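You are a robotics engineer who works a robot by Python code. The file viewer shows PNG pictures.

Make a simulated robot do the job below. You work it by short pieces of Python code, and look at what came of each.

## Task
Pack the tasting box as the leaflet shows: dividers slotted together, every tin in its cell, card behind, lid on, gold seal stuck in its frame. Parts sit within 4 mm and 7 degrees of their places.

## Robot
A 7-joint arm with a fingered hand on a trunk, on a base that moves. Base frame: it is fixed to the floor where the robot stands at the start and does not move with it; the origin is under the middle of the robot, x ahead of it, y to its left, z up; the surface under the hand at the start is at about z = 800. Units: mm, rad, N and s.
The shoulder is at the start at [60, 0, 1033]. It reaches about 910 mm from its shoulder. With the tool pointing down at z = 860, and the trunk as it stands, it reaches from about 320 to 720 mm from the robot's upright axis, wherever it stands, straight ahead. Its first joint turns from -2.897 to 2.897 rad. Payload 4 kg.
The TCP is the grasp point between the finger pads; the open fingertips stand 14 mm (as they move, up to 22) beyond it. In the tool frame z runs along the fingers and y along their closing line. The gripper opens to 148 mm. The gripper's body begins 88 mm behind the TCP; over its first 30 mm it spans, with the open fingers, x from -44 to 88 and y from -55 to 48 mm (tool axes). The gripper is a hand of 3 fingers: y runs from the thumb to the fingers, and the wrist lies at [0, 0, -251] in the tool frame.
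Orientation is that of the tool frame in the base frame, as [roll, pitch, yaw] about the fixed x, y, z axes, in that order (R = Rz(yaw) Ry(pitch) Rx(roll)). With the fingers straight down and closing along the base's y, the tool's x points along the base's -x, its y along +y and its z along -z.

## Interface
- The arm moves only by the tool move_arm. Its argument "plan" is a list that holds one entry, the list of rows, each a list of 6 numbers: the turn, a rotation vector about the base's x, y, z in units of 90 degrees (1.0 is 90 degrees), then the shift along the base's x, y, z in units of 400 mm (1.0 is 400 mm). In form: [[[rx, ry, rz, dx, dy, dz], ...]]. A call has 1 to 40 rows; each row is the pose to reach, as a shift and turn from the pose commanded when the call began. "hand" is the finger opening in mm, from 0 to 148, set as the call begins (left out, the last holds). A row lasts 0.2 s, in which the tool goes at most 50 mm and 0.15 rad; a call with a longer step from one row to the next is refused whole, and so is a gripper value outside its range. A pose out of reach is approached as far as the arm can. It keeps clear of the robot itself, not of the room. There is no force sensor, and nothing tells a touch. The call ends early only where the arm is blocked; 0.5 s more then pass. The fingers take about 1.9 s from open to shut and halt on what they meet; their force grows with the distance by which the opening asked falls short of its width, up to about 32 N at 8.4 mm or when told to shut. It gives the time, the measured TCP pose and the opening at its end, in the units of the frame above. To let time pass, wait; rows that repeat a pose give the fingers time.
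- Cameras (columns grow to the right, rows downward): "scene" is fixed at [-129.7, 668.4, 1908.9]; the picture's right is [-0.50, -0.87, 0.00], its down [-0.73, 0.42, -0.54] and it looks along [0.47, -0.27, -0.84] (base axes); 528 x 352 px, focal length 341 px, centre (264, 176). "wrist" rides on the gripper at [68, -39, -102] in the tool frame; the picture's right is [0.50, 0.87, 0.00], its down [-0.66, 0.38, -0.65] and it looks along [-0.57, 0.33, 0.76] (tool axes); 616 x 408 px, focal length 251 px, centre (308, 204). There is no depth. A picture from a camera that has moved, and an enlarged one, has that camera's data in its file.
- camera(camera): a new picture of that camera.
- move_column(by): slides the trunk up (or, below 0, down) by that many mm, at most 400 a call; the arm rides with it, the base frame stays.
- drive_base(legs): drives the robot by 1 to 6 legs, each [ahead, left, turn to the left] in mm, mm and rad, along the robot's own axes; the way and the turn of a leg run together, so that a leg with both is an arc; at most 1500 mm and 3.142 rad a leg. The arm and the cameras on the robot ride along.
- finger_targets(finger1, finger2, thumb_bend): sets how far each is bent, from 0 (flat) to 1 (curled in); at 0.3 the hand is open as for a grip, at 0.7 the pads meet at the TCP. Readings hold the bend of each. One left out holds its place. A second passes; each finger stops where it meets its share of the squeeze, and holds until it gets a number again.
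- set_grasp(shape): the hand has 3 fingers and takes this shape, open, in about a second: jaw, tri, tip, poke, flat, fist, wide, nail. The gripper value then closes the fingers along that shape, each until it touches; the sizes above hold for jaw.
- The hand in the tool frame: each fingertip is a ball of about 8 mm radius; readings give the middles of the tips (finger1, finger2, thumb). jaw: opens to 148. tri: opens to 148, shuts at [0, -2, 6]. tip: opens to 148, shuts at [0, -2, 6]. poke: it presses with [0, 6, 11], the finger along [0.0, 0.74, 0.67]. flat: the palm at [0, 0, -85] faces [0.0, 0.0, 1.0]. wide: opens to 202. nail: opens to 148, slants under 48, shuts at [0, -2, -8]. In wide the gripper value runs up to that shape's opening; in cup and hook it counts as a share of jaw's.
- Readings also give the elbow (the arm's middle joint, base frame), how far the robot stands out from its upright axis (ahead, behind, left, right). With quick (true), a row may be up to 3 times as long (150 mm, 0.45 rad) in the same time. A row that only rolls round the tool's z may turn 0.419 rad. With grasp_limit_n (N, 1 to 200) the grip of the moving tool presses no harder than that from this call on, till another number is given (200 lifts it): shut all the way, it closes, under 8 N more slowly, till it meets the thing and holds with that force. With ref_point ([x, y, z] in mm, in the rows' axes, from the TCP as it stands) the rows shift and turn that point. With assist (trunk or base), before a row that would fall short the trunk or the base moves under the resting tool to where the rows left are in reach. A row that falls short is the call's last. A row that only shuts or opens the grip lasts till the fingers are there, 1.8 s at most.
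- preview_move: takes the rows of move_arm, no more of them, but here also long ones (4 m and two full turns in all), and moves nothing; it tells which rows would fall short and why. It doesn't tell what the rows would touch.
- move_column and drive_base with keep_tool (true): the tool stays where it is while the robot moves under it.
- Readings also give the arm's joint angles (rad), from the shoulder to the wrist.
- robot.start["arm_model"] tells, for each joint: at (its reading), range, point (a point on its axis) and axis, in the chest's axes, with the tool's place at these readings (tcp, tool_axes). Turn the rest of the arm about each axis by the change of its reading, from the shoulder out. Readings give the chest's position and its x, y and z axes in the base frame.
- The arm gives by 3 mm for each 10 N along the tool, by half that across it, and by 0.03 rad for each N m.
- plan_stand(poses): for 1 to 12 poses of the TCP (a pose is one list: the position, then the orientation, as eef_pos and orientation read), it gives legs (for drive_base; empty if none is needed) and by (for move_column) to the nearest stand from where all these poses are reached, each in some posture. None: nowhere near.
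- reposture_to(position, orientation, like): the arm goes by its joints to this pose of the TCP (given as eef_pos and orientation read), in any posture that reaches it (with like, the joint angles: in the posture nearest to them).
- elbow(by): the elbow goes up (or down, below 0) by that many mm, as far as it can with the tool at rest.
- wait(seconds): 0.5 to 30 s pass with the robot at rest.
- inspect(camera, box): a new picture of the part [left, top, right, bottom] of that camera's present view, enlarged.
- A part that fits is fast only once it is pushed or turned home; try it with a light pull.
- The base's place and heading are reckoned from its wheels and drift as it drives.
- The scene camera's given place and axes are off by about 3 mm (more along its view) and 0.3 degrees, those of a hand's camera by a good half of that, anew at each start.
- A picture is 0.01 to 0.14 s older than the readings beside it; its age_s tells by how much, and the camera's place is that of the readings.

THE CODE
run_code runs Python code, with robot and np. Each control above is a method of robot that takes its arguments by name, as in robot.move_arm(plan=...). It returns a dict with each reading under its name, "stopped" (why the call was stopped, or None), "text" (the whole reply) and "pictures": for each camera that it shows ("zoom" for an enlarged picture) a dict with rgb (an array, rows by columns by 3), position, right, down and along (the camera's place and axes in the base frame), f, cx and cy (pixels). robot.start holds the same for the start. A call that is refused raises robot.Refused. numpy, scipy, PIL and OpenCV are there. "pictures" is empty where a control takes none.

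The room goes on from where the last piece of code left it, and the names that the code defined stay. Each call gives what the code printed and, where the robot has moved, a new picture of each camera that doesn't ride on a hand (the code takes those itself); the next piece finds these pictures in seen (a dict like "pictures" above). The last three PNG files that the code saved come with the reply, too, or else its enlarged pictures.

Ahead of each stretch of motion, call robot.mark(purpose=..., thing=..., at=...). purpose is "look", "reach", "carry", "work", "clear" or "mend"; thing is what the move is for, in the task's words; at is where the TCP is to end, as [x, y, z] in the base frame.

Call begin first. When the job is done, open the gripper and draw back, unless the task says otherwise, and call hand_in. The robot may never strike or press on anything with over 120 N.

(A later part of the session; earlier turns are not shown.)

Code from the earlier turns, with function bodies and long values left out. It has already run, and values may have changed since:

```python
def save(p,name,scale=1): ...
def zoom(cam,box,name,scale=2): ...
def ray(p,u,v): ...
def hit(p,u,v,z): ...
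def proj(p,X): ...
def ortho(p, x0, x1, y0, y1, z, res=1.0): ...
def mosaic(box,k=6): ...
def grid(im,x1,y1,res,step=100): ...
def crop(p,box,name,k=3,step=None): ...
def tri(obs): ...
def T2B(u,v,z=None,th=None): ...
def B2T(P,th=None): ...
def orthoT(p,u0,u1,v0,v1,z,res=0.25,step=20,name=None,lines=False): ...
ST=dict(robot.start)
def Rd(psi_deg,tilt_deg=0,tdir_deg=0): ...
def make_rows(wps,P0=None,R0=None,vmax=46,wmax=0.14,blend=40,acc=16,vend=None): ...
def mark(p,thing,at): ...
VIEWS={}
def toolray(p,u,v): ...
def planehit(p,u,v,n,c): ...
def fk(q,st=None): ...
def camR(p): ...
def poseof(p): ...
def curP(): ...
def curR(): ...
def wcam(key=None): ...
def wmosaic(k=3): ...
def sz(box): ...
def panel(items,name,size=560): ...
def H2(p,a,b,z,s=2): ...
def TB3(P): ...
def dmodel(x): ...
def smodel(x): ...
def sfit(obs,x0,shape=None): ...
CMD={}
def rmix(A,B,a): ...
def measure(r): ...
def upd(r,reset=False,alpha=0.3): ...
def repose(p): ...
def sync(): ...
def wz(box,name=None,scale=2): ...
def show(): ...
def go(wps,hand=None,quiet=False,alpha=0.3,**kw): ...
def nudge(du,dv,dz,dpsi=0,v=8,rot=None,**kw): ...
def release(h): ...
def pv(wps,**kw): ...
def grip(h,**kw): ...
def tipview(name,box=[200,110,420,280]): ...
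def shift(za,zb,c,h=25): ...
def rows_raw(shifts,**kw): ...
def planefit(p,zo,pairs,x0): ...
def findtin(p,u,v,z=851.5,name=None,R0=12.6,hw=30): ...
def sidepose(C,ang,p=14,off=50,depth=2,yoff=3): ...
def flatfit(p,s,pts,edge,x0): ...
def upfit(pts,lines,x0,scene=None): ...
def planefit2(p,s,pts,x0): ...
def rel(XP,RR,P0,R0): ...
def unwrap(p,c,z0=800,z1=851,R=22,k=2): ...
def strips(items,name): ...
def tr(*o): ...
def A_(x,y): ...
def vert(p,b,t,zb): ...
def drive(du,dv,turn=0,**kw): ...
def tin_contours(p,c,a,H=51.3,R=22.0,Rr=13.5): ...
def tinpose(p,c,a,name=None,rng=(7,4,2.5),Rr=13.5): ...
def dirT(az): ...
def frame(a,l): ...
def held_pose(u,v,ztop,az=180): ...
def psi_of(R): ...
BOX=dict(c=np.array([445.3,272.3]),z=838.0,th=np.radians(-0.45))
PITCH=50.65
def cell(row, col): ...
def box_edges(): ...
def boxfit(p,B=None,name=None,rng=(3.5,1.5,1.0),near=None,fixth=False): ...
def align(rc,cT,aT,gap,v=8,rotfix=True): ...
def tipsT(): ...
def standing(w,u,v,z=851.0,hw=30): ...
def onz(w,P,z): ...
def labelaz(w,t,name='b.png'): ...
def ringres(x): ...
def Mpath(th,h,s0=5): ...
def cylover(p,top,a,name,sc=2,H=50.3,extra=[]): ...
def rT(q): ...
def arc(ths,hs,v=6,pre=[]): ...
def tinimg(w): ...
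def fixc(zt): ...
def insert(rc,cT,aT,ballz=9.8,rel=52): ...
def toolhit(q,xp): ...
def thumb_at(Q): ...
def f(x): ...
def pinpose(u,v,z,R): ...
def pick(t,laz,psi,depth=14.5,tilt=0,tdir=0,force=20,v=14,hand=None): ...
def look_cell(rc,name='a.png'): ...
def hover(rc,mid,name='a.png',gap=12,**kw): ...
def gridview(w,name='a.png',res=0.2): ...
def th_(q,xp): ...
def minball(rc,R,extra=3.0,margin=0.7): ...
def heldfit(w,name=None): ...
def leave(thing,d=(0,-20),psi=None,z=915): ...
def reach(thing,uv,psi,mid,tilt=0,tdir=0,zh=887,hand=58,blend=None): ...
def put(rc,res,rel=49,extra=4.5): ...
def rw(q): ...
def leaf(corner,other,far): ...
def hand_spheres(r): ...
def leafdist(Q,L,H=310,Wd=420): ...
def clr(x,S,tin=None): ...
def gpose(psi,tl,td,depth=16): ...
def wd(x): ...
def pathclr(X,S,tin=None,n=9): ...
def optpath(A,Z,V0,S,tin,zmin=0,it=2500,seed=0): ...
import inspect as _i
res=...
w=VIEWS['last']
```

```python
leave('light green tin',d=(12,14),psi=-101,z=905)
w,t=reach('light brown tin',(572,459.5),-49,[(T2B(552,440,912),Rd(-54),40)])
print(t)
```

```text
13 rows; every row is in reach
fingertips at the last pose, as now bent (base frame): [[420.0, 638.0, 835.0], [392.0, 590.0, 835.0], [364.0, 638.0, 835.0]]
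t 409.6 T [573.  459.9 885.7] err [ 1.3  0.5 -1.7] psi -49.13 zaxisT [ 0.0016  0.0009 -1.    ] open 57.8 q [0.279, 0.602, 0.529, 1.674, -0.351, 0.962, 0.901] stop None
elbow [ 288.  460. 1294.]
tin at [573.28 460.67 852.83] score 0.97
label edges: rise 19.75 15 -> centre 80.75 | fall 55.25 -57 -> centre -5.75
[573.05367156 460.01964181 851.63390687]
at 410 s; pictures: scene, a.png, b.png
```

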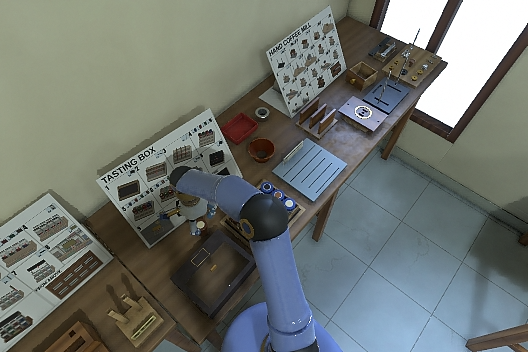

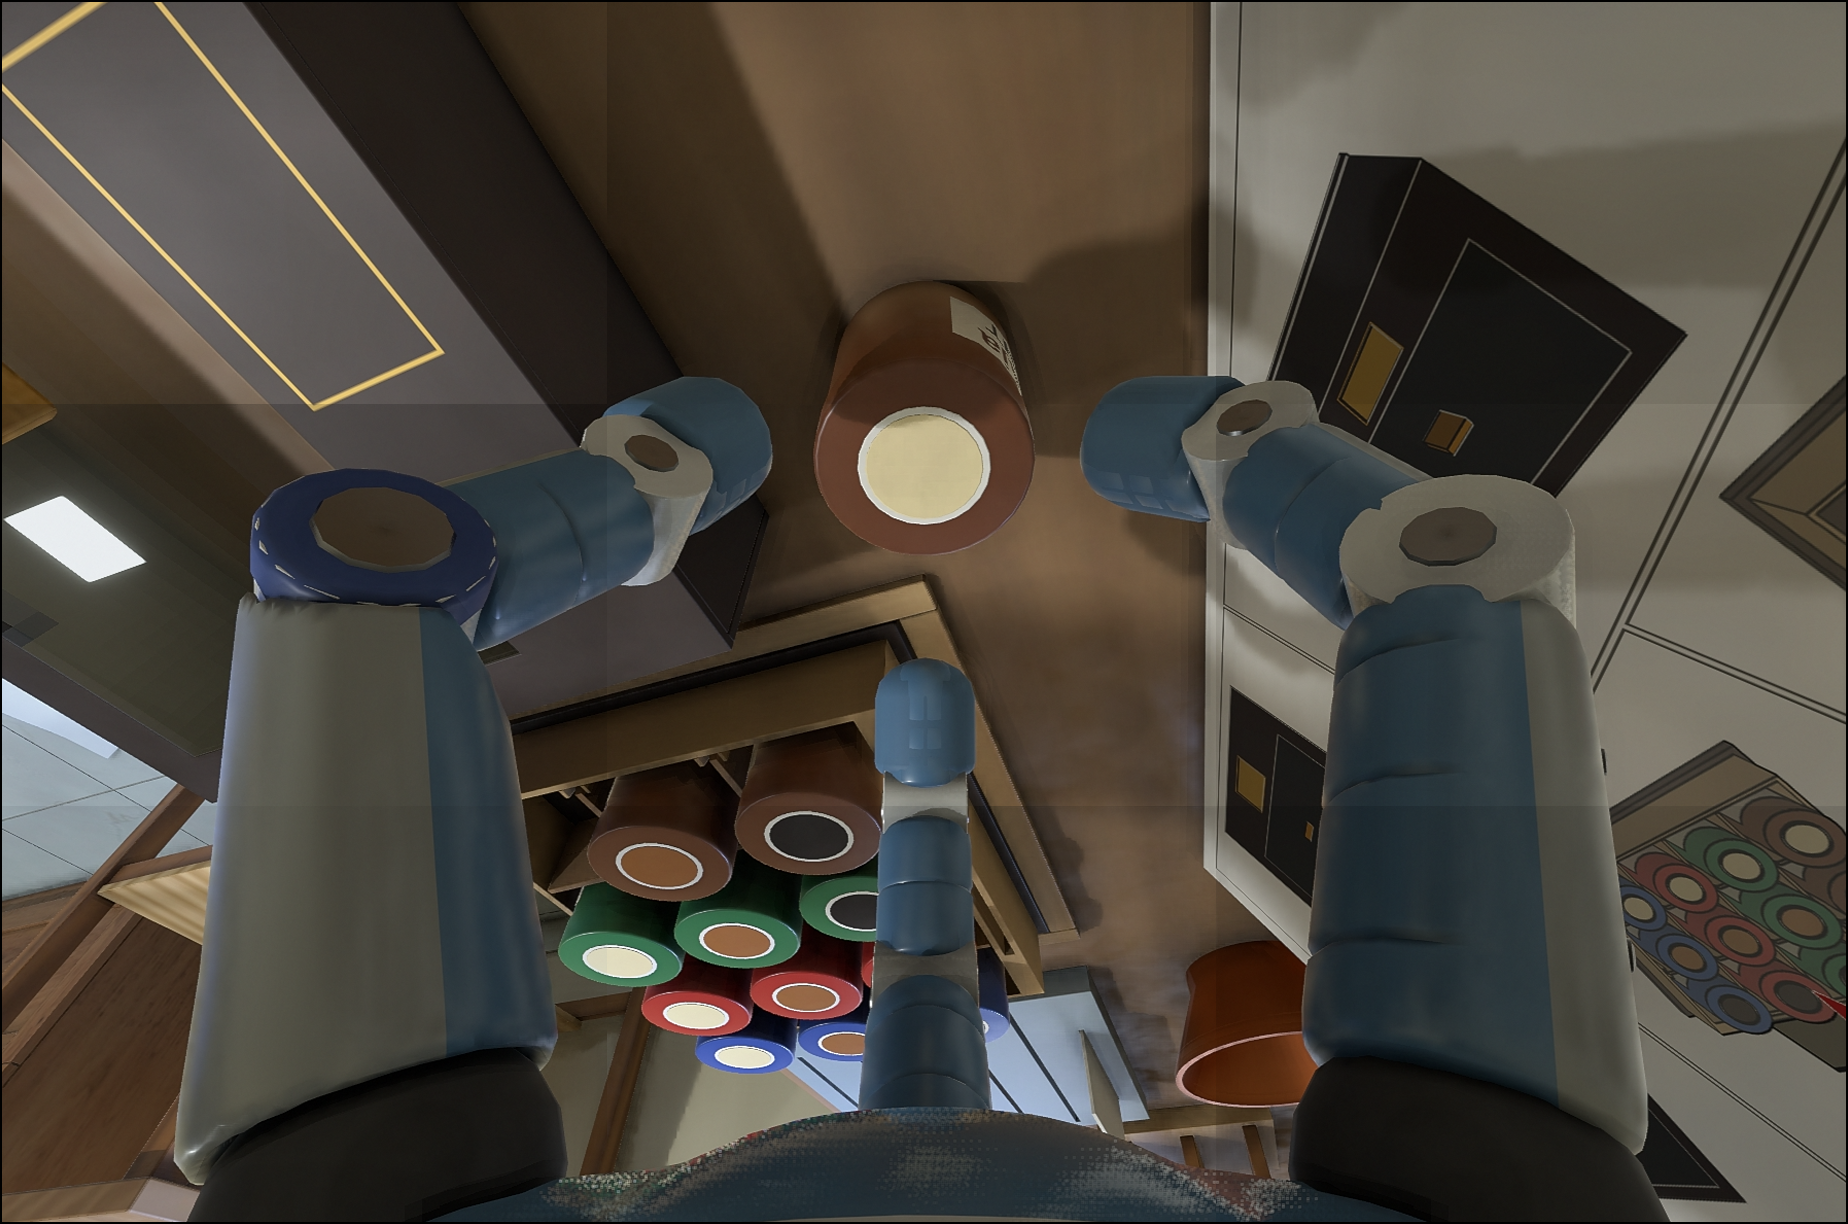

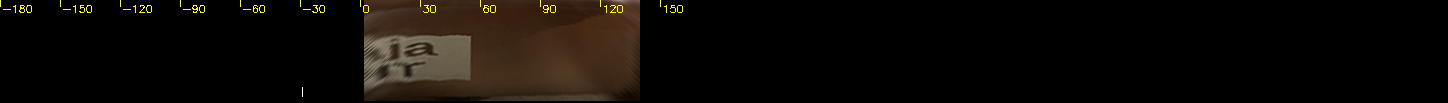

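```python
VIEWS['lb1']=w
w=pick(t,-5,-50,depth=14.5)
BOX.update(c=np.array([447.3,278.5]),z=837.8,th=-0.004)
P,R=held_pose(*cell(2,0),BOX['z']+50+21); print(B2T(P),psi_of(R))
```

```text
t 410.7 T [573.6 459.2 841.9] err [ 1.9 -0.3 -0.3] psi -49.83 zaxisT [-0.0003  0.0004 -1.    ] open 57.8 q [0.25, 0.67, 0.485, 1.703, -0.386, 0.866, 0.934] stop None
opening 42.4 tips [[23.7, 14.0, 4.8], [-24.2, 13.9, 5.1], [0.1, -26.9, 5.2]] stop None
tin at [574.36 460.3  853.92] score 0.97
raw [  1.3  -0.3 -12.2] {'c': array([-0.388,  0.67 , -9.886]), 'a': array([ 0.001,  0.001, -1.   ]), 'l': array([0.705, 0.709, 0.001])}
[397.14568097 353.9261705  898.91381962] 135.17927811200258
at 412 s; pictures: scene, 1581_zoom.png
```

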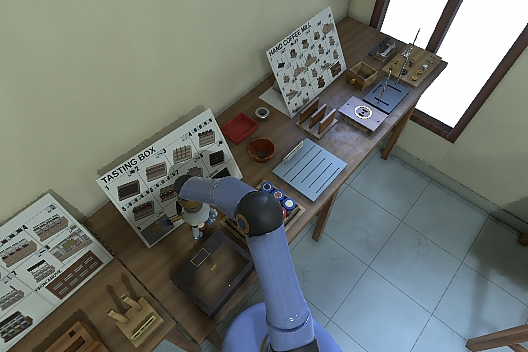

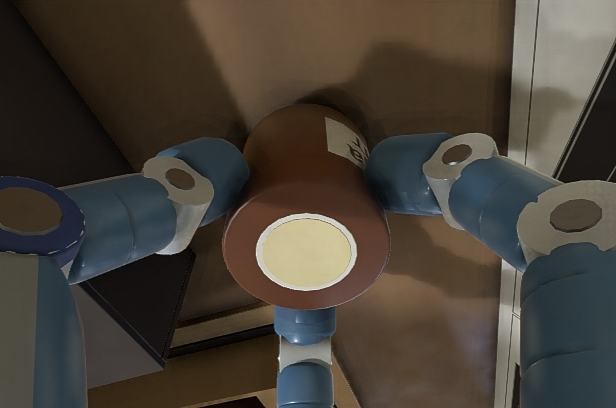

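```python
mark('carry','light brown tin',T2B(*cell(2,0),852))
go([(T2B(572,459,872),None,12)],acc=6,vend=8)
if ST['opening']>39:
    P,R=held_pose(*cell(2,0),BOX['z']+50+19)
    wps=[(T2B(564,455,912),Rd(-40),20),(T2B(480,412,914),Rd(48),28),(T2B(402,360,911),Rd(131),26),(P,R,18)]
    r=pv(wps,acc=8,blend=[20,60,10])
    if 'every row' in r['text']:
        go(wps,acc=8,blend=[20,60,10])
        w=wmosaic(); VIEWS['last']=w
        B=boxfit(w,name='b.png',near=cell(2,0),rng=(4,2,1)); res=heldfit(w); gridview(w)
```

```text
t 413.5 T [572.1 459.5 872.3] err [0.2 0.6 0.3] psi -49.75 zaxisT [ 0.0022  0.002  -1.    ] open 42.4 q [0.284, 0.62, 0.529, 1.691, -0.37, 0.93, 0.923] stop None
28 rows; every row is in reach
fingertips at the last pose, as now bent (base frame): [[237.0, 450.0, 892.0], [258.0, 493.0, 892.0], [284.0, 453.0, 892.0]]
t 419.4 T [396.2 353.9 896.5] err [-1.2 -0.  -0.5] psi 135.05 zaxisT [-0.0046 -0.0022 -1.    ] open 42.4 q [1.37, 0.691, 1.388, 2.119, -0.813, 1.052, -2.241] stop None
box [445.17 278.88 838.07] deg -0.06 n 19 (u,v edges 13 6 ) res 0.19
tin at [395.77 352.61 908.55] score 0.98
tin top [395.8 352.8 908.3] axis [ 0.007 -0.006  1.   ] bottom [395.5 353.1 858.3] res 0.25
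at 419 s; pictures: scene, b.png, a.png
```

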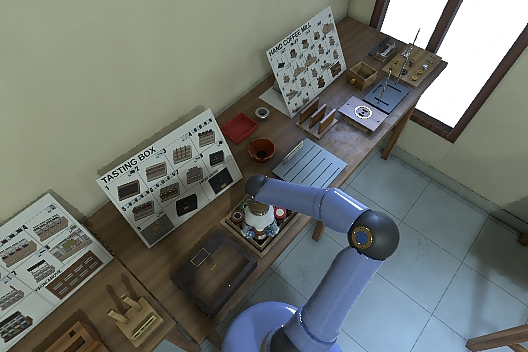

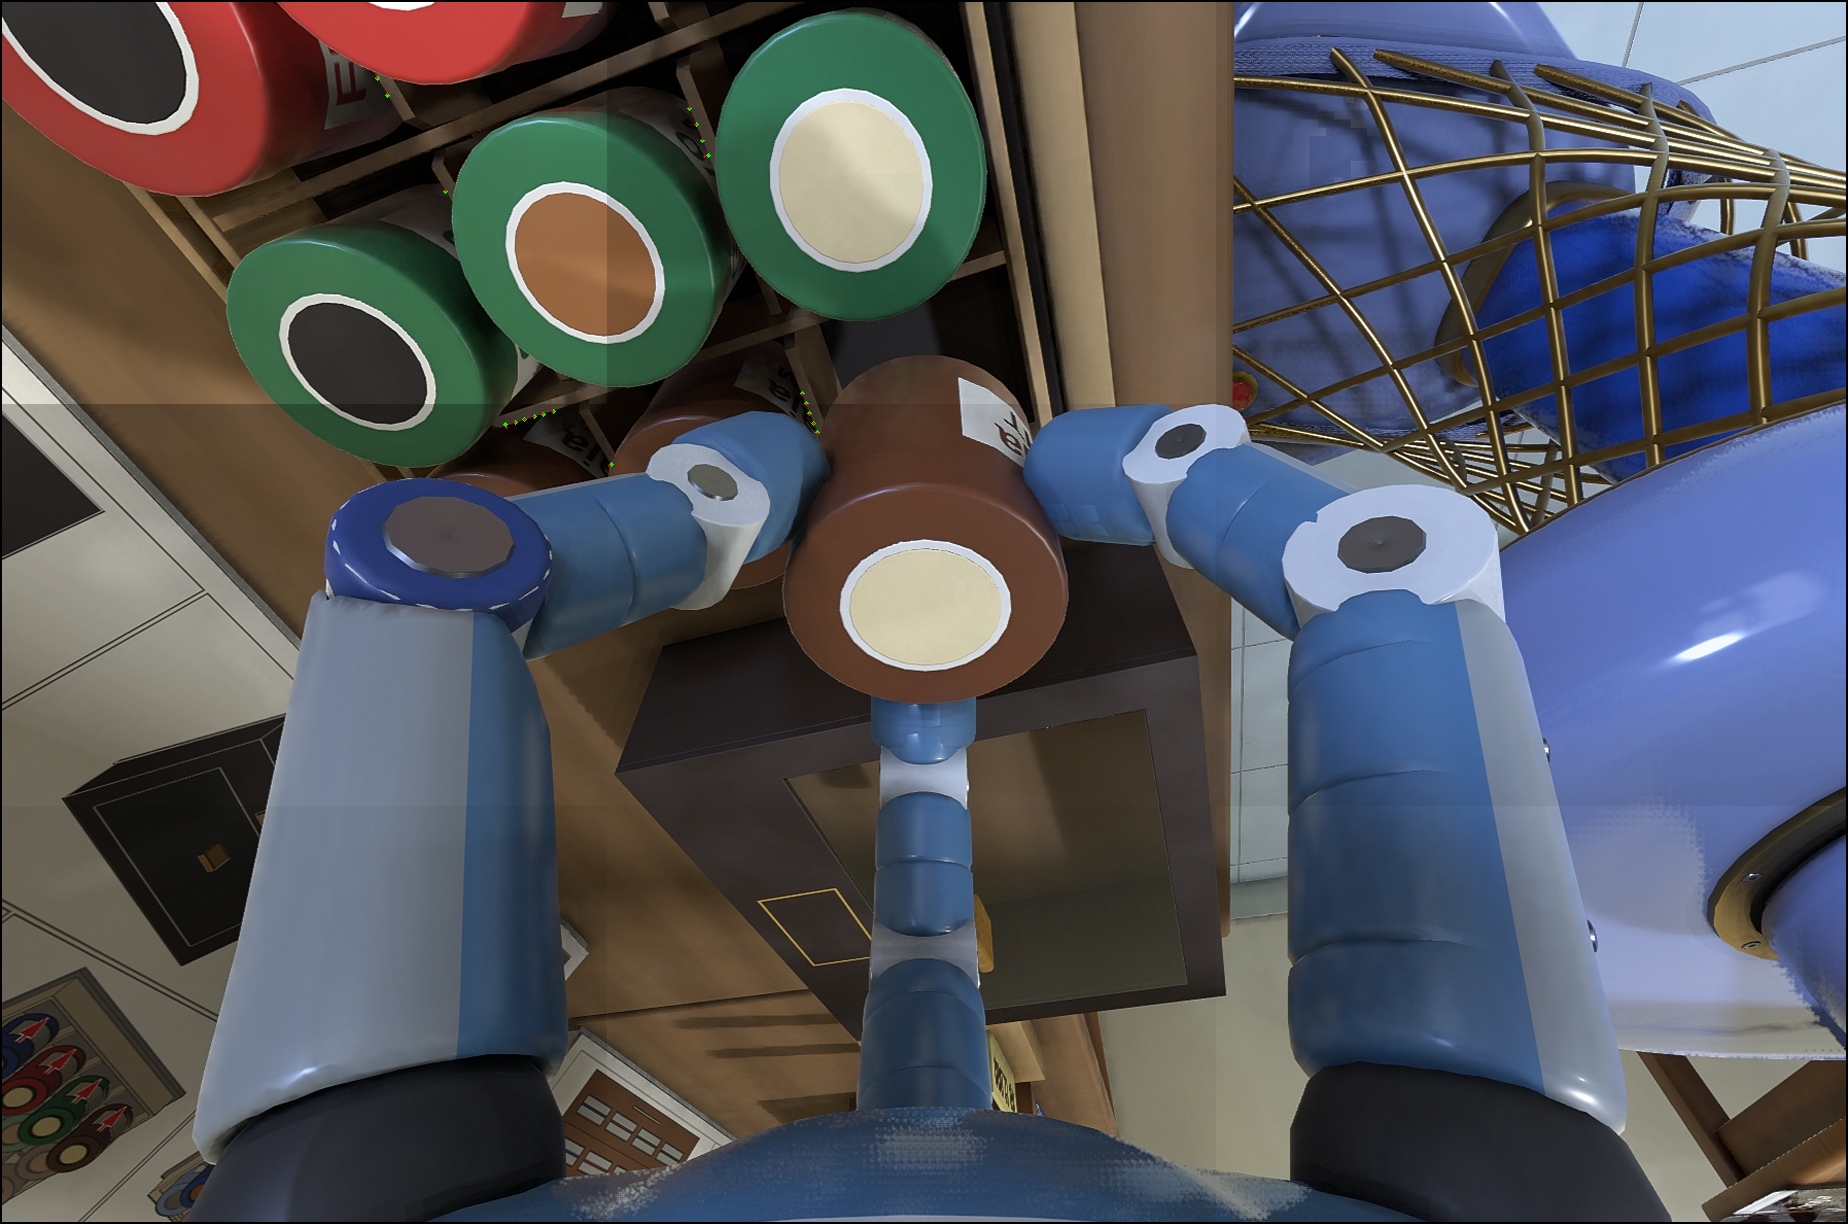

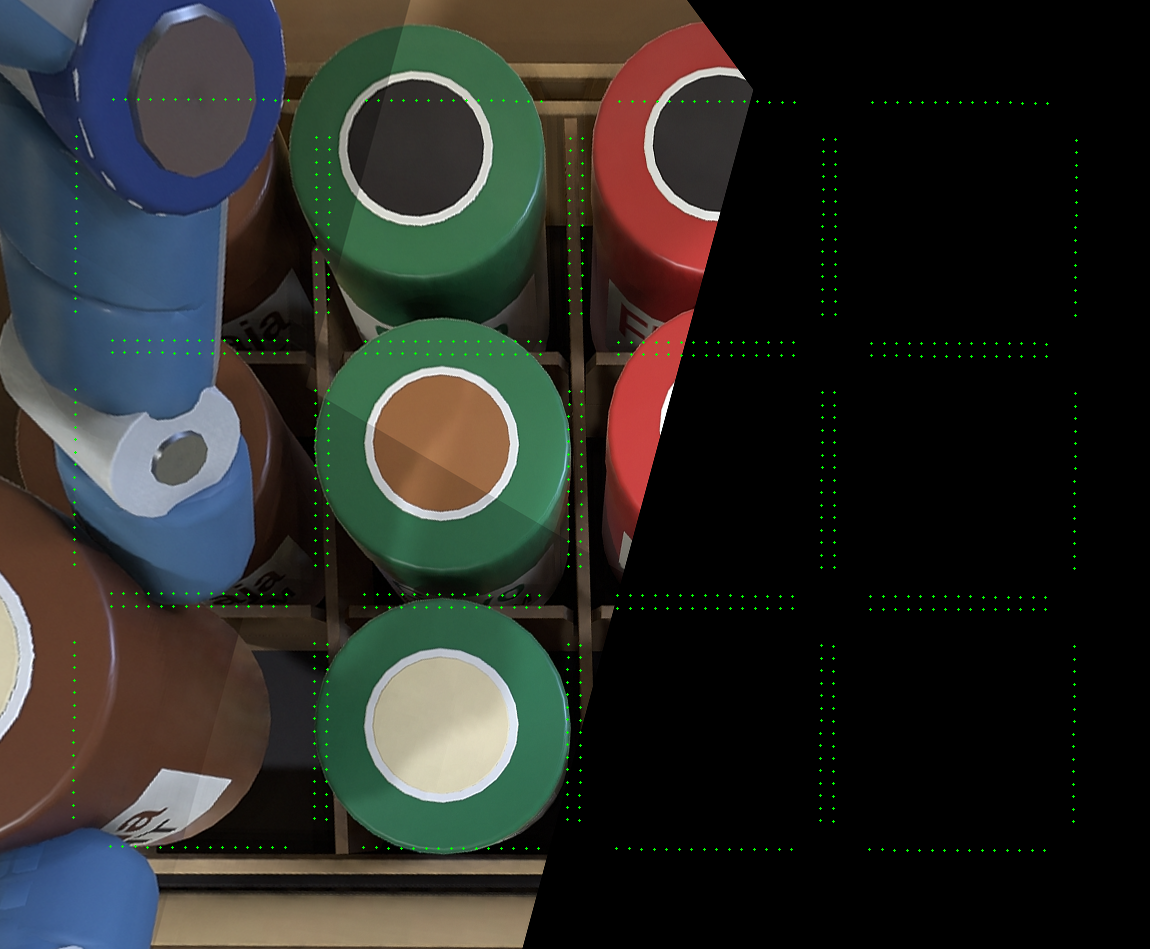

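```python
BOX.update(c=np.array([445.1,277.4]),z=838.0,th=-0.001); print(cell(2,0))
put((2,0),res)
```

```text
[394.52600031 353.425612  ]
tips over rim 9.8
descend 28.0 bottom above floor 7.2
t 421.1 T [394.8 355.2 853.1] err [-0.9  1.  -0.3] psi 134.96 zaxisT [-0.0059 -0.0024 -1.    ] open 41.7 q [1.295, 0.737, 1.264, 2.168, -0.913, 0.953, -2.171] stop None
tin at [394.7  352.55 858.34] score 0.97
seated [ 0.2 -0.9]
at 422 s; pictures: scene, c.png
```

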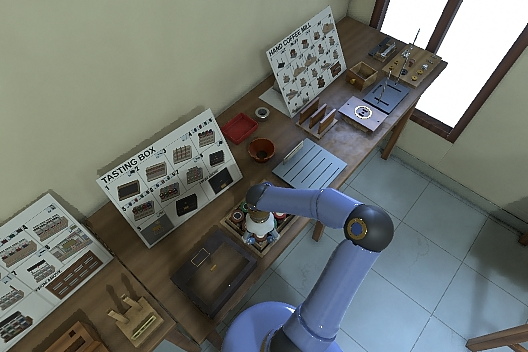

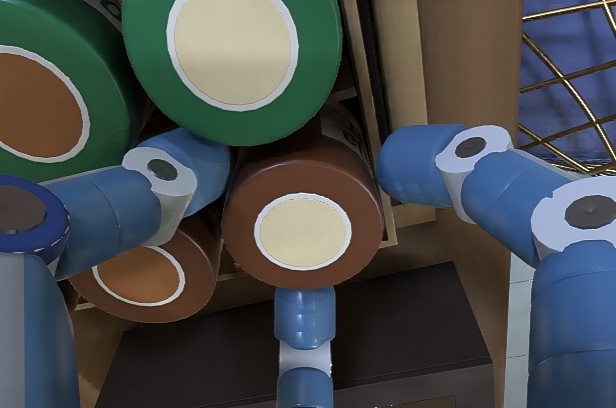

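```python
tgt=T2B(540,325,950); mark('clear','light brown tin',tgt)
wps=[(CMD['P']+[0,0,26],None,18),(T2B(420,352,925),Rd(118),34),(tgt,Rd(30),40)]
r=pv(wps,blend=[14,50])
if 'every row' in r['text']:
    go(wps,blend=[14,50])
    VIEWS['ov1']=wmosaic(); save(VIEWS['ov1'],'a.png',1)
```

```text
17 rows; every row is in reach
fingertips at the last pose, as now bent (base frame): [[394.0, 513.0, 944.0], [435.0, 478.0, 945.0], [384.0, 460.0, 944.0]]
t 426.3 T [539.3 325.5 951.1] err [-0.9  0.6  1.4] psi 30.03 zaxisT [-0.0017 -0.0036 -1.    ] open 48.3 q [0.731, 0.654, 0.846, 1.506, -0.51, 1.215, -0.665] stop None
at 426 s; pictures: scene, a.png
```

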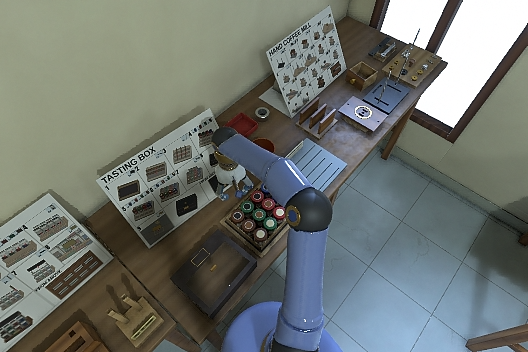

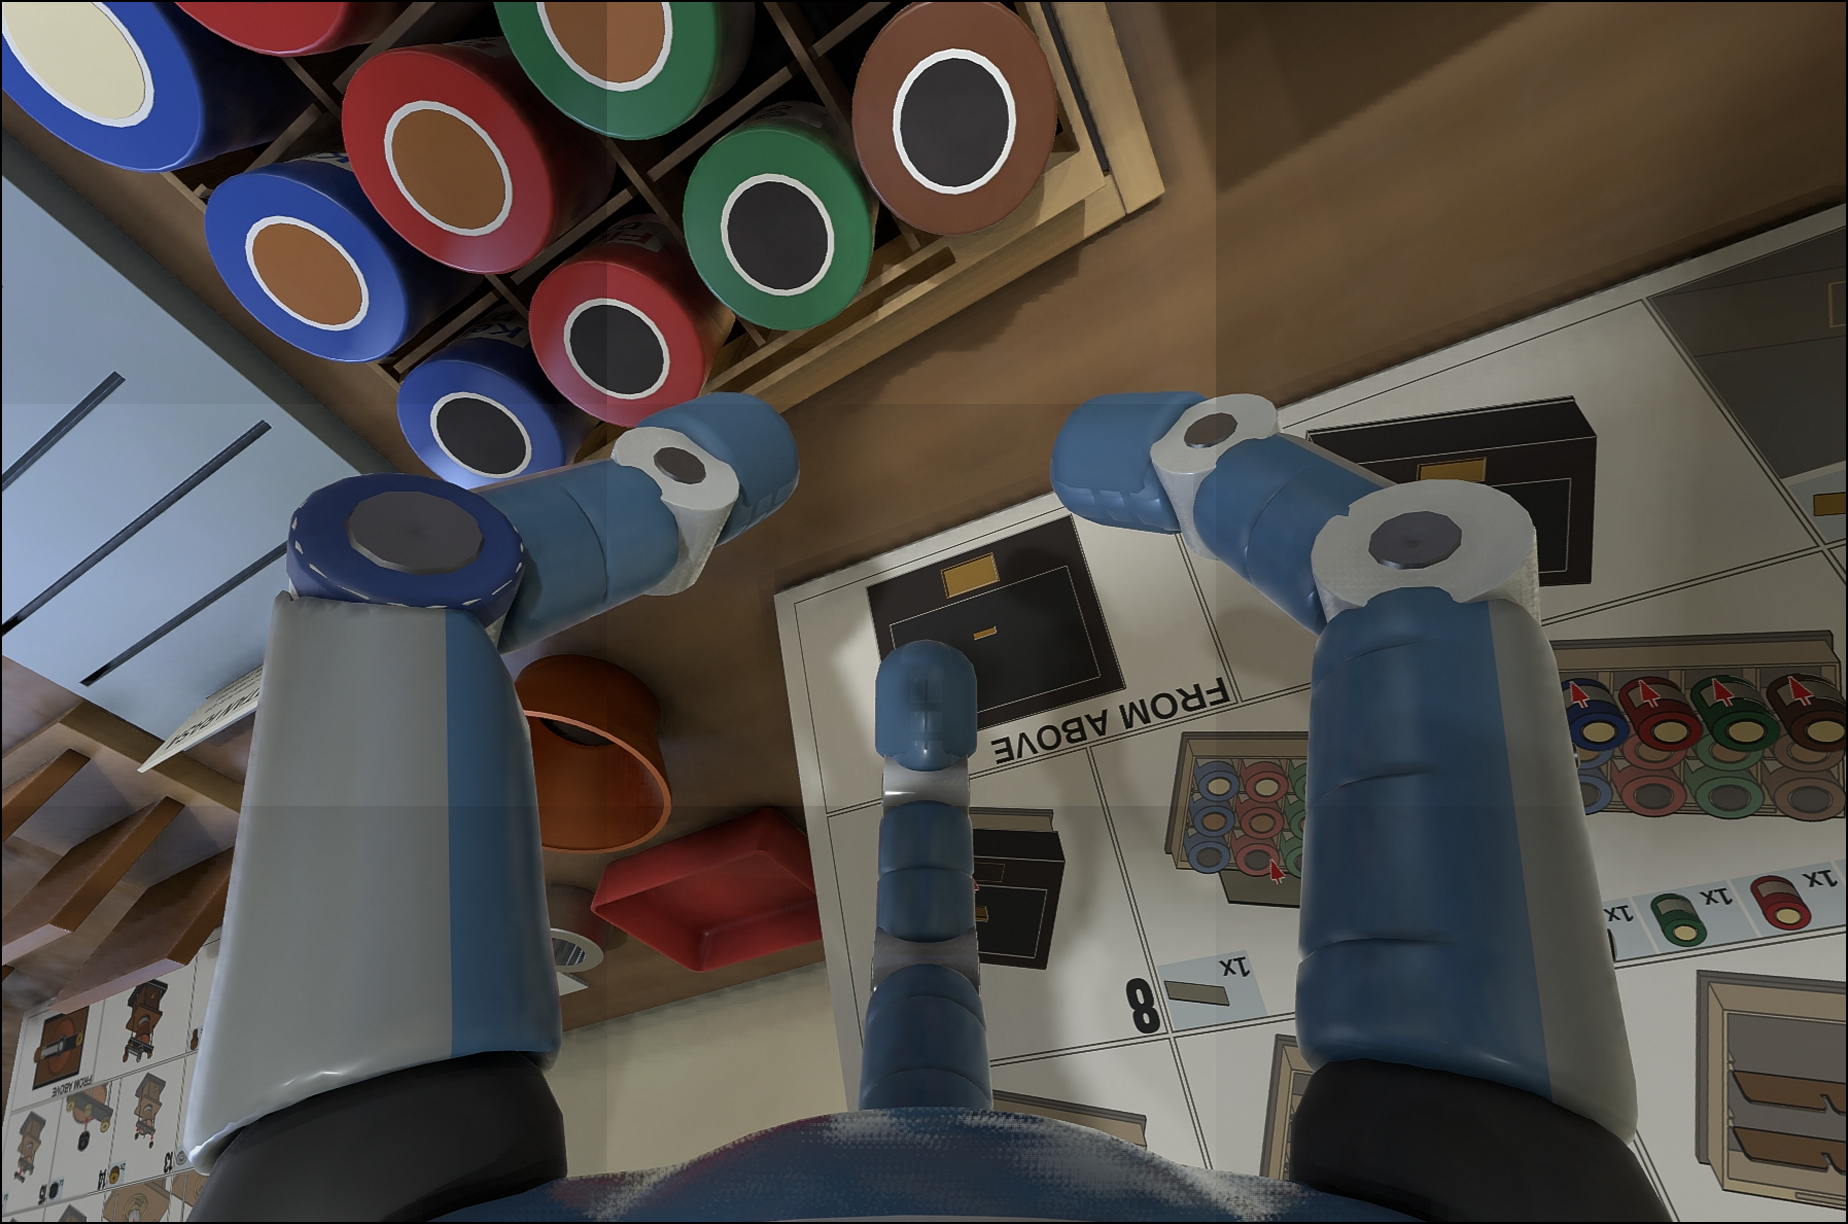

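```python
mark('reach','card',T2B(532,5,852))
drive(-60,-292)
VIEWS['ov2']=wmosaic(); save(VIEWS['ov2'],'a.png',1)
s=robot.camera(camera='scene')['pictures']['scene']
U=proj(s,T2B(445,272,850)[None])[0]; print(U)
Z=zoom('scene',[int(U[0]-44),int(U[1]-40),int(U[0]+44),int(U[1]+40)],'b.png')
```

```text
stand T [-14.4 301.6] heading -19.52 stop None
t 428.6 T [482.8  36.1 950.2] err [0. 0. 0.] psi 29.93 zaxisT [-0.0016 -0.0038 -1.    ] open 48.3 q [0.731, 0.654, 0.846, 1.506, -0.51, 1.215, -0.667] stop None
[264.52159954 210.96315242]
at 429 s; pictures: scene, a.png, b.png
```

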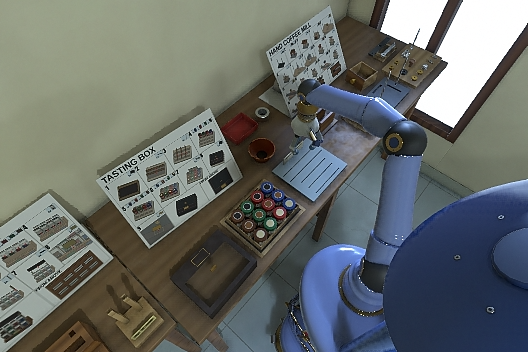

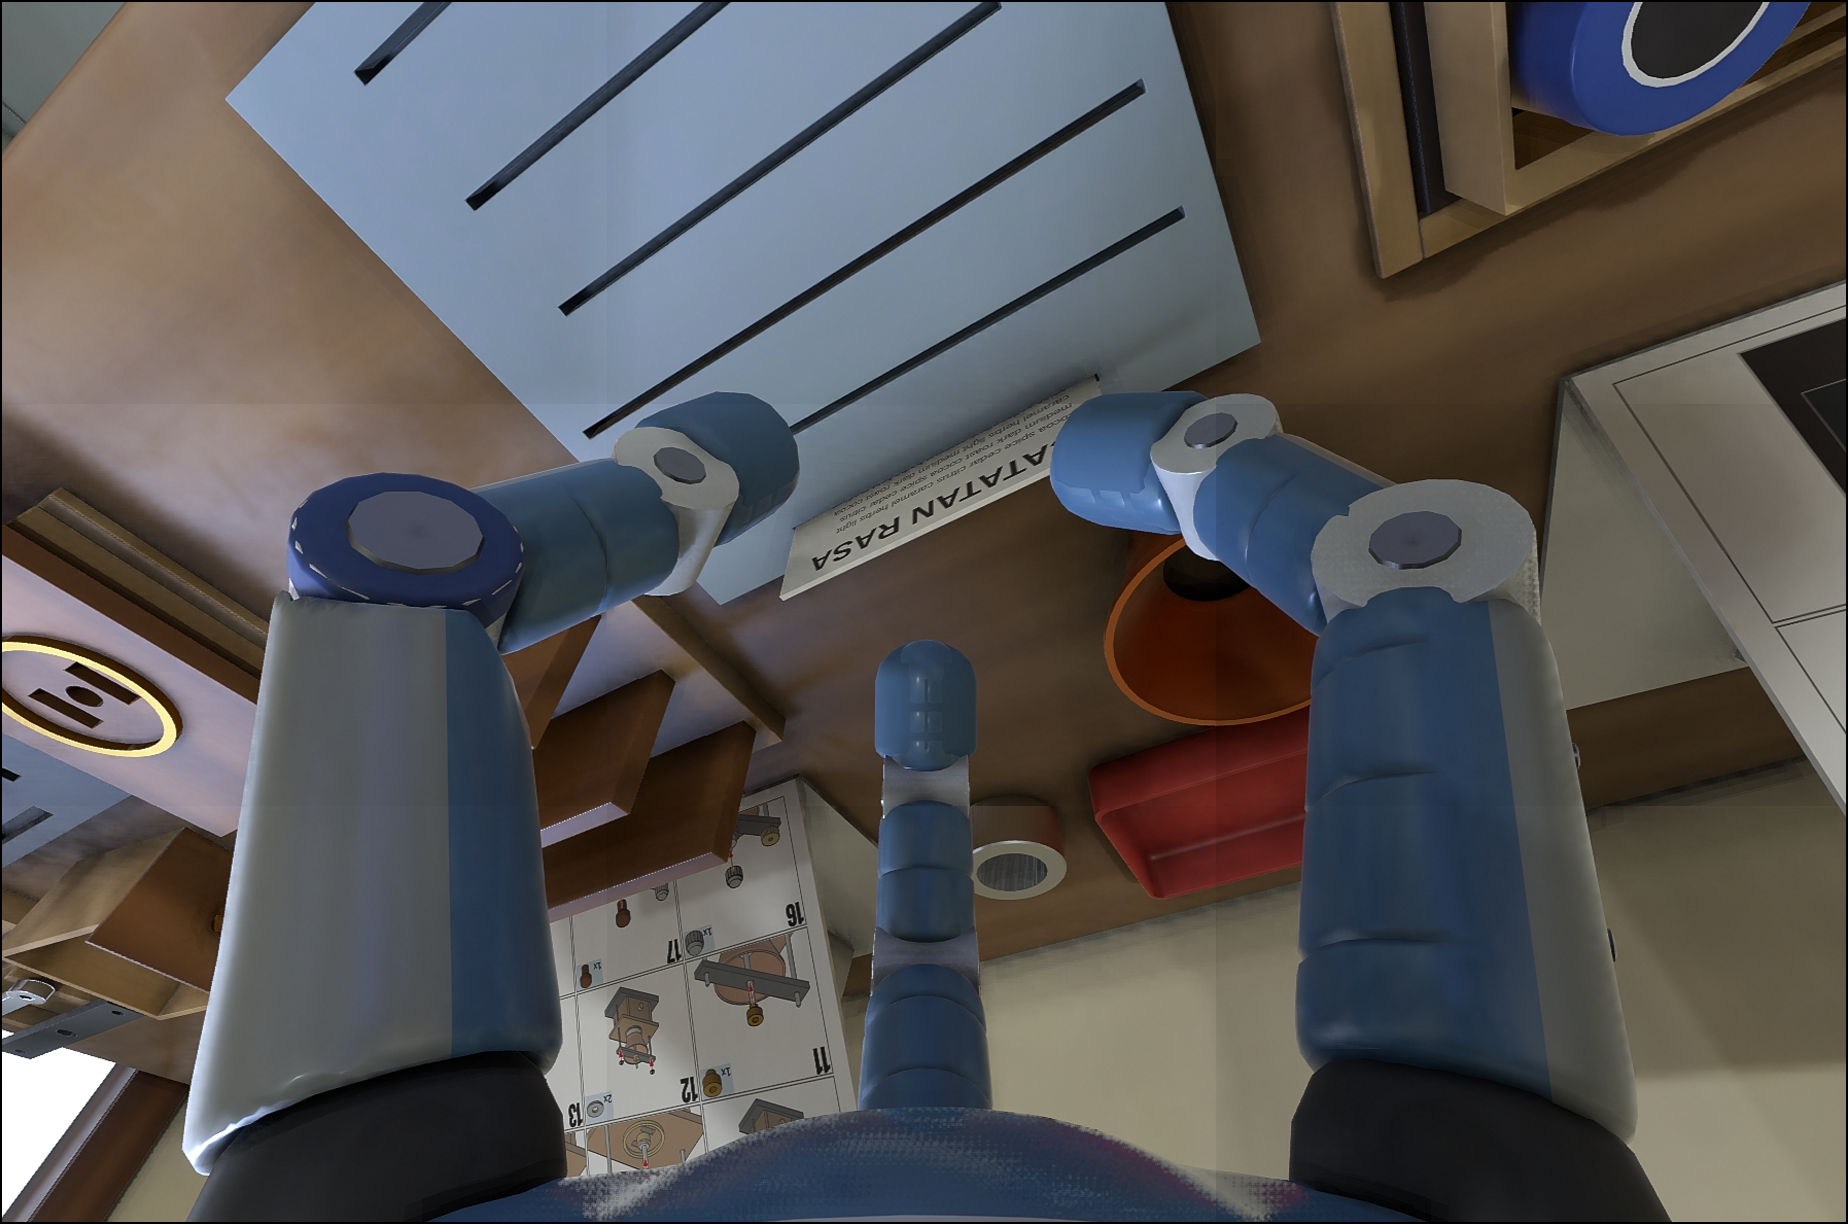

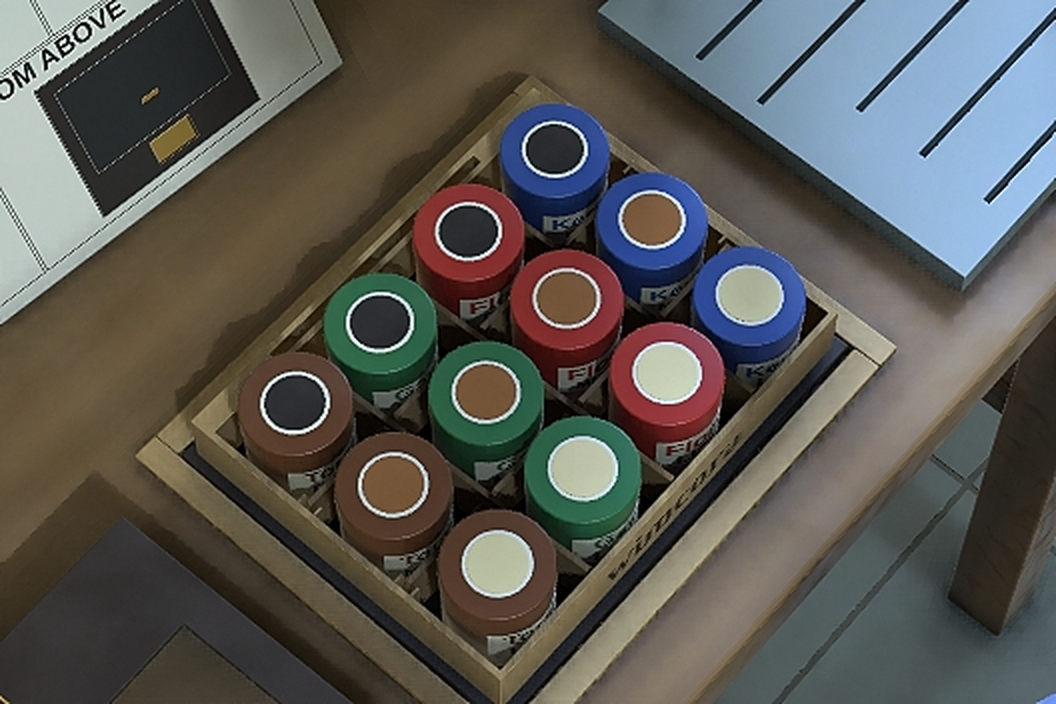

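```python
SB=mosaic([200,160,330,270]) if False else zoom('scene',[220,178,308,258])
print(np.asarray(SB['rgb']).shape,SB['f'])
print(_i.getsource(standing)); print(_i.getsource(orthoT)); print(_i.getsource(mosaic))
```

```text
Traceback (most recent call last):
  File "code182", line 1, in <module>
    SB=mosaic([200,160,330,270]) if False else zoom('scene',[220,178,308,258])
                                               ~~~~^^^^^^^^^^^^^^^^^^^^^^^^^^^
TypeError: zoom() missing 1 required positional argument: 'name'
at 429 s; pictures: none, as the robot has not moved
```

```python
print(np.asarray(Z['rgb']).shape,Z['f'])
```

```text
(352, 528, 3) 1500.2
at 429 s; pictures: none, as the robot has not moved
```

```python
SB=mosaic([170,170,310,320]); 
TT={}
import io,contextlib
for r_ in range(3):
    for c_ in range(4):
        with contextlib.redirect_stdout(io.StringIO()):
            f=findtin(SB,444+(1-r_)*PITCH,272+(1.5-c_)*PITCH,858,hw=24)
        TT[r_,c_]=np.array(f[:2]); print((r_,c_),np.round(f,2),(np.array(f[:2])-[(1-r_)*PITCH,(1.5-c_)*PITCH]).round(1))
orthoT(SB,345,555,150,395,838,0.2,10,'a.png');
```

```text
(0, 0) [499.41 349.27  13.48   0.97] [448.8 273.3]
(0, 1) [498.46 301.93  13.43   0.97] [447.8 276.6]
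(0, 2) [499.51 248.58  13.43   0.97] [448.9 273.9]
(0, 3) [498.56 196.98  13.44   0.97] [447.9 273. ]
(1, 0) [447.56 349.61  13.5    0.97] [447.6 273.6]
(1, 1) [446.9  297.18  13.46   0.97] [446.9 271.9]
(1, 2) [450.18 245.56  13.46   0.97] [450.2 270.9]
(1, 3) [447.76 196.05  13.43   0.97] [447.8 272. ]
(2, 0) [396.37 347.53  13.49   0.97] [447.  271.6]
(2, 1) [397.64 297.    13.44   0.97] [448.3 271.7]
(2, 2) [399.47 244.54  13.46   0.97] [450.1 269.9]
(2, 3) [396.8  196.89  13.45   0.96] [447.4 272.9]
at 429 s; pictures: a.png
```

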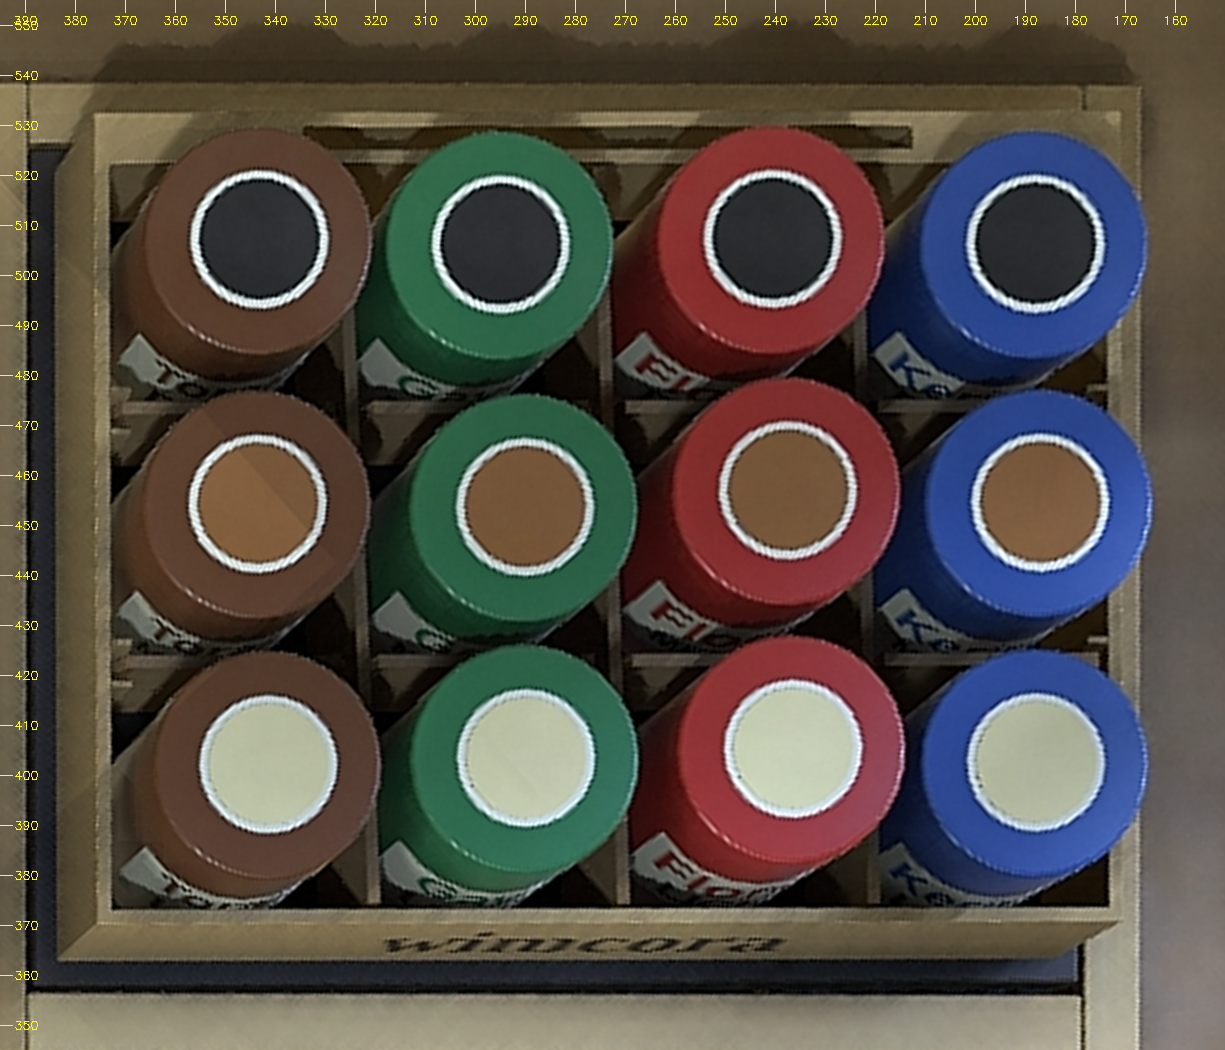

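```python
w=VIEWS['ov2']
print(H2(w,228,99,815.8,1),H2(w,1261,343,815.8,1),H2(w,1509,213,838,1),H2(w,1383,279,812,1))
print(ST['fingertips'])
```

```text
[346.15 -96.06 815.8 ] [546.89 121.69 815.8 ] [532.32 180.95 838.  ] [547.72 159.43 812.  ]
[[28.6, 15.4, 5.9], [-28.3, 15.7, 5.4], [0.1, -32.0, 5.9]]
at 429 s; pictures: none, as the robot has not moved
```

```python
OFF=np.array([0,10.2])
def pushpose(b,az,fi,r=46,tilt=11):
    psi={0:az-60,1:az+60,2:az-180}[fi]; R=Rd(psi,tilt,az+180); d=np.array([[0.866,0.5,0],[-0.866,0.5,0],[0,-1,0]][fi])
    return TB3(np.array(b,float))-R.apply(d*(r+2.5)+[0,0,5.8]),R
def ballT(fi):
    tp=np.array(ST['fingertips'][fi]); d=np.r_[tp[:2]/np.linalg.norm(tp[:2]),0]; return B2T(curP()+curR().apply(tp+2.5*d))
P,R=pushpose([423.5,220.8+OFF[1],880],-45,1); print(B2T(P))
wps=[(P+T2B(8,-25,28),R,36),(P,R,16)]
r=pv(wps,blend=25)
mark('mend','light red tin',P-[0,0,17])
go(wps,hand=76,blend=25); print(ballT(1),ST['fingertips'])
w=wmosaic(); save(w,'a.png',1); VIEWS['n1']=w
for rc in ((2,2),(1,2),(2,1),(1,1)):
    q=standing(w,*(TT[rc]+OFF),859); print(rc,(q[:2]-TT[rc]).round(1))
```

```text
[390.61826552 263.88086326 894.94747034]
11 rows; every row is in reach
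fingertips at the last pose, as now bent (base frame): [[281.0, 410.0, 893.0], [311.0, 364.0, 883.0], [256.0, 360.0, 893.0]]
Traceback (most recent call last):
  File "code186", line 11, in <module>
    go(wps,hand=76,blend=25); print(ballT(1),ST['fingertips'])
    ~~^^^^^^^^^^^^^^^^^^^^^^
  File "code35", line 38, in go
    upd(r,alpha=alpha)
    ~~~^^^^^^^^^^^^^^^
  File "code35", line 13, in upd
    Pm,Rm=measure(r)
          ~~~~~~~^^^
  File "code35", line 7, in measure
    Pm=0.5*(Pc+Rc.apply(OFF)+np.array(r['eef_pos'])); Rm=Rc
               ~~~~~~~~^^^^^
ValueError: Expected input of shape (3,) or (P, 3), got (2,).
at 431 s; pictures: scene
```

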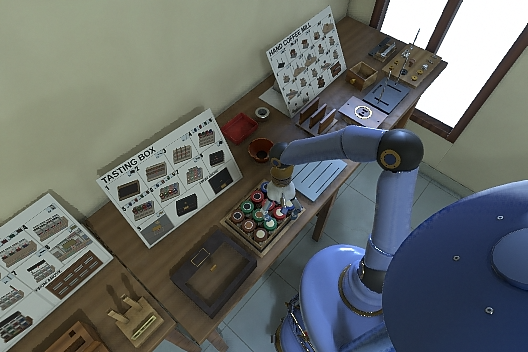

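```python
ODO=np.array([0,10.2])
import linecache
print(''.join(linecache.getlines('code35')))
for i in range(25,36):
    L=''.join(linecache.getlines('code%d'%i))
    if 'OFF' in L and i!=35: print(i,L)
```

```text
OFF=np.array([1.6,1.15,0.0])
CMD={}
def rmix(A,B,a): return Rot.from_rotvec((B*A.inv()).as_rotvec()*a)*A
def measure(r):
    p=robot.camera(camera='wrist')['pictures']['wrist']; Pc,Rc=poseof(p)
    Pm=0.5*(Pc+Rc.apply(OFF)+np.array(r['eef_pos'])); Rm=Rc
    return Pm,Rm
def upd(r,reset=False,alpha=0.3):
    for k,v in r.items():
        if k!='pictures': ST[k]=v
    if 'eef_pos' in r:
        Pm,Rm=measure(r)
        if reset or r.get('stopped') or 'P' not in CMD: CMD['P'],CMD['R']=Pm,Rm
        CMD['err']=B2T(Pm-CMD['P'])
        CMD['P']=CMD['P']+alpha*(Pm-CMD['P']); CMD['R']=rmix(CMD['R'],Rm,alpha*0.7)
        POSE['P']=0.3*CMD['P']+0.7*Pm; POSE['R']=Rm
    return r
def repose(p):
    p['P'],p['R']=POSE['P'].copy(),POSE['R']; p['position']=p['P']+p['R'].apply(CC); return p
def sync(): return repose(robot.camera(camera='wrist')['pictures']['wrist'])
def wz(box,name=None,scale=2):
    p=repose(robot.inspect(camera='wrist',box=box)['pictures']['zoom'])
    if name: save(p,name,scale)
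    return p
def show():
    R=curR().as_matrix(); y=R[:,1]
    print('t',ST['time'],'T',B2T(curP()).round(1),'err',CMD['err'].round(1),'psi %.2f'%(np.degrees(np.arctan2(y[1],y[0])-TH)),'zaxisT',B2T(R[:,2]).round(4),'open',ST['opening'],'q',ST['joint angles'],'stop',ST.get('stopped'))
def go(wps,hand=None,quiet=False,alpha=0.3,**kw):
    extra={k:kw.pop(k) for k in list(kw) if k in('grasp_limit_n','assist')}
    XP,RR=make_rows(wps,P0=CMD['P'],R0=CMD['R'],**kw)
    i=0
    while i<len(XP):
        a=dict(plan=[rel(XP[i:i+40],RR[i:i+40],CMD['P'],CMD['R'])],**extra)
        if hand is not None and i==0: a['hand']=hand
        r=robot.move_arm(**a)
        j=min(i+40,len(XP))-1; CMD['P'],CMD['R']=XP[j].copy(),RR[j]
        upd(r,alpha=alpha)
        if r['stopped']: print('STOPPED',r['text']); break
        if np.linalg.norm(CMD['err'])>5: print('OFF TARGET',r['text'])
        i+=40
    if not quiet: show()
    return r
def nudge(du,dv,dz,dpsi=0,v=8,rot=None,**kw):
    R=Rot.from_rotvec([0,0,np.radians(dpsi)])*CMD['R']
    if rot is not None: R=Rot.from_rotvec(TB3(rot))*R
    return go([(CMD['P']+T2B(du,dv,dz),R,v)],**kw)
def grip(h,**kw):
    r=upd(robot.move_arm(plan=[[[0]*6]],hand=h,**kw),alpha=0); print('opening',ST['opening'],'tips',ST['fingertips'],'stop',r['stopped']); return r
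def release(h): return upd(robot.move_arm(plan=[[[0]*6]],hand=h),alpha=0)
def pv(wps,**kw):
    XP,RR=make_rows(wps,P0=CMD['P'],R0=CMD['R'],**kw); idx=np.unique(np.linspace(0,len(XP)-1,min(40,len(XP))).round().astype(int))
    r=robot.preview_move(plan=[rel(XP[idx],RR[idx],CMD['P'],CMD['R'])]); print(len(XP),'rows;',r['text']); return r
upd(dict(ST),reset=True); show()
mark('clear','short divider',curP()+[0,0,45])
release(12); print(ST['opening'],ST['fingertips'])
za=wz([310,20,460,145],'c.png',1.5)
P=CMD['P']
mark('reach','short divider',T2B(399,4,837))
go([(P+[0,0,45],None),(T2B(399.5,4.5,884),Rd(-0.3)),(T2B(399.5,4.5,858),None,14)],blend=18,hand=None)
at 431 s; pictures: none, as the robot has not moved
```

```python
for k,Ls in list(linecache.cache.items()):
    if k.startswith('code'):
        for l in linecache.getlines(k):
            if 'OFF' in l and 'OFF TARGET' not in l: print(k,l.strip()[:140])
OFF=np.array([1.6,1.15,0.0])
upd(dict(ST)); show(); print(ballT(1),ST['fingertips'])
w=wmosaic(); save(w,'a.png',1); VIEWS['n1']=w
for rc in ((2,2),(1,2),(2,1),(1,1)):
    q=standing(w,*(TT[rc]+ODO),859); print(rc,(q[:2]-TT[rc]).round(1))
```

```text
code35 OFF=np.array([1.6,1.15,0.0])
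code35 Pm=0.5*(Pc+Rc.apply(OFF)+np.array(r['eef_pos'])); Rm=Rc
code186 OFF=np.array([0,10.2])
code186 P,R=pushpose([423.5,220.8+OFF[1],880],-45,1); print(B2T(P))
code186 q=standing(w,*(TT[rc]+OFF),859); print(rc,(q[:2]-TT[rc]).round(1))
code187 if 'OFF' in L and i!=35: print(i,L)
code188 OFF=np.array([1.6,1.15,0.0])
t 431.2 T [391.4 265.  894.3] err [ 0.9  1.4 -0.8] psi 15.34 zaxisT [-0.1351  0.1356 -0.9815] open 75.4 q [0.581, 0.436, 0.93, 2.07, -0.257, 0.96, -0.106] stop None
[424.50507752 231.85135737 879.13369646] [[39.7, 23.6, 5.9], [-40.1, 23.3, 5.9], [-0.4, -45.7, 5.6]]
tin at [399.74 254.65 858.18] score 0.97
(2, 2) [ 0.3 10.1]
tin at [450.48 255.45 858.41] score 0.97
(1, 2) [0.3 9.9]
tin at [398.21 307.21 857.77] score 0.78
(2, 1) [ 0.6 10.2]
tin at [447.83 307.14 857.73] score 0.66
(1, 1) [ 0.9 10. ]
at 431 s; pictures: a.png
```

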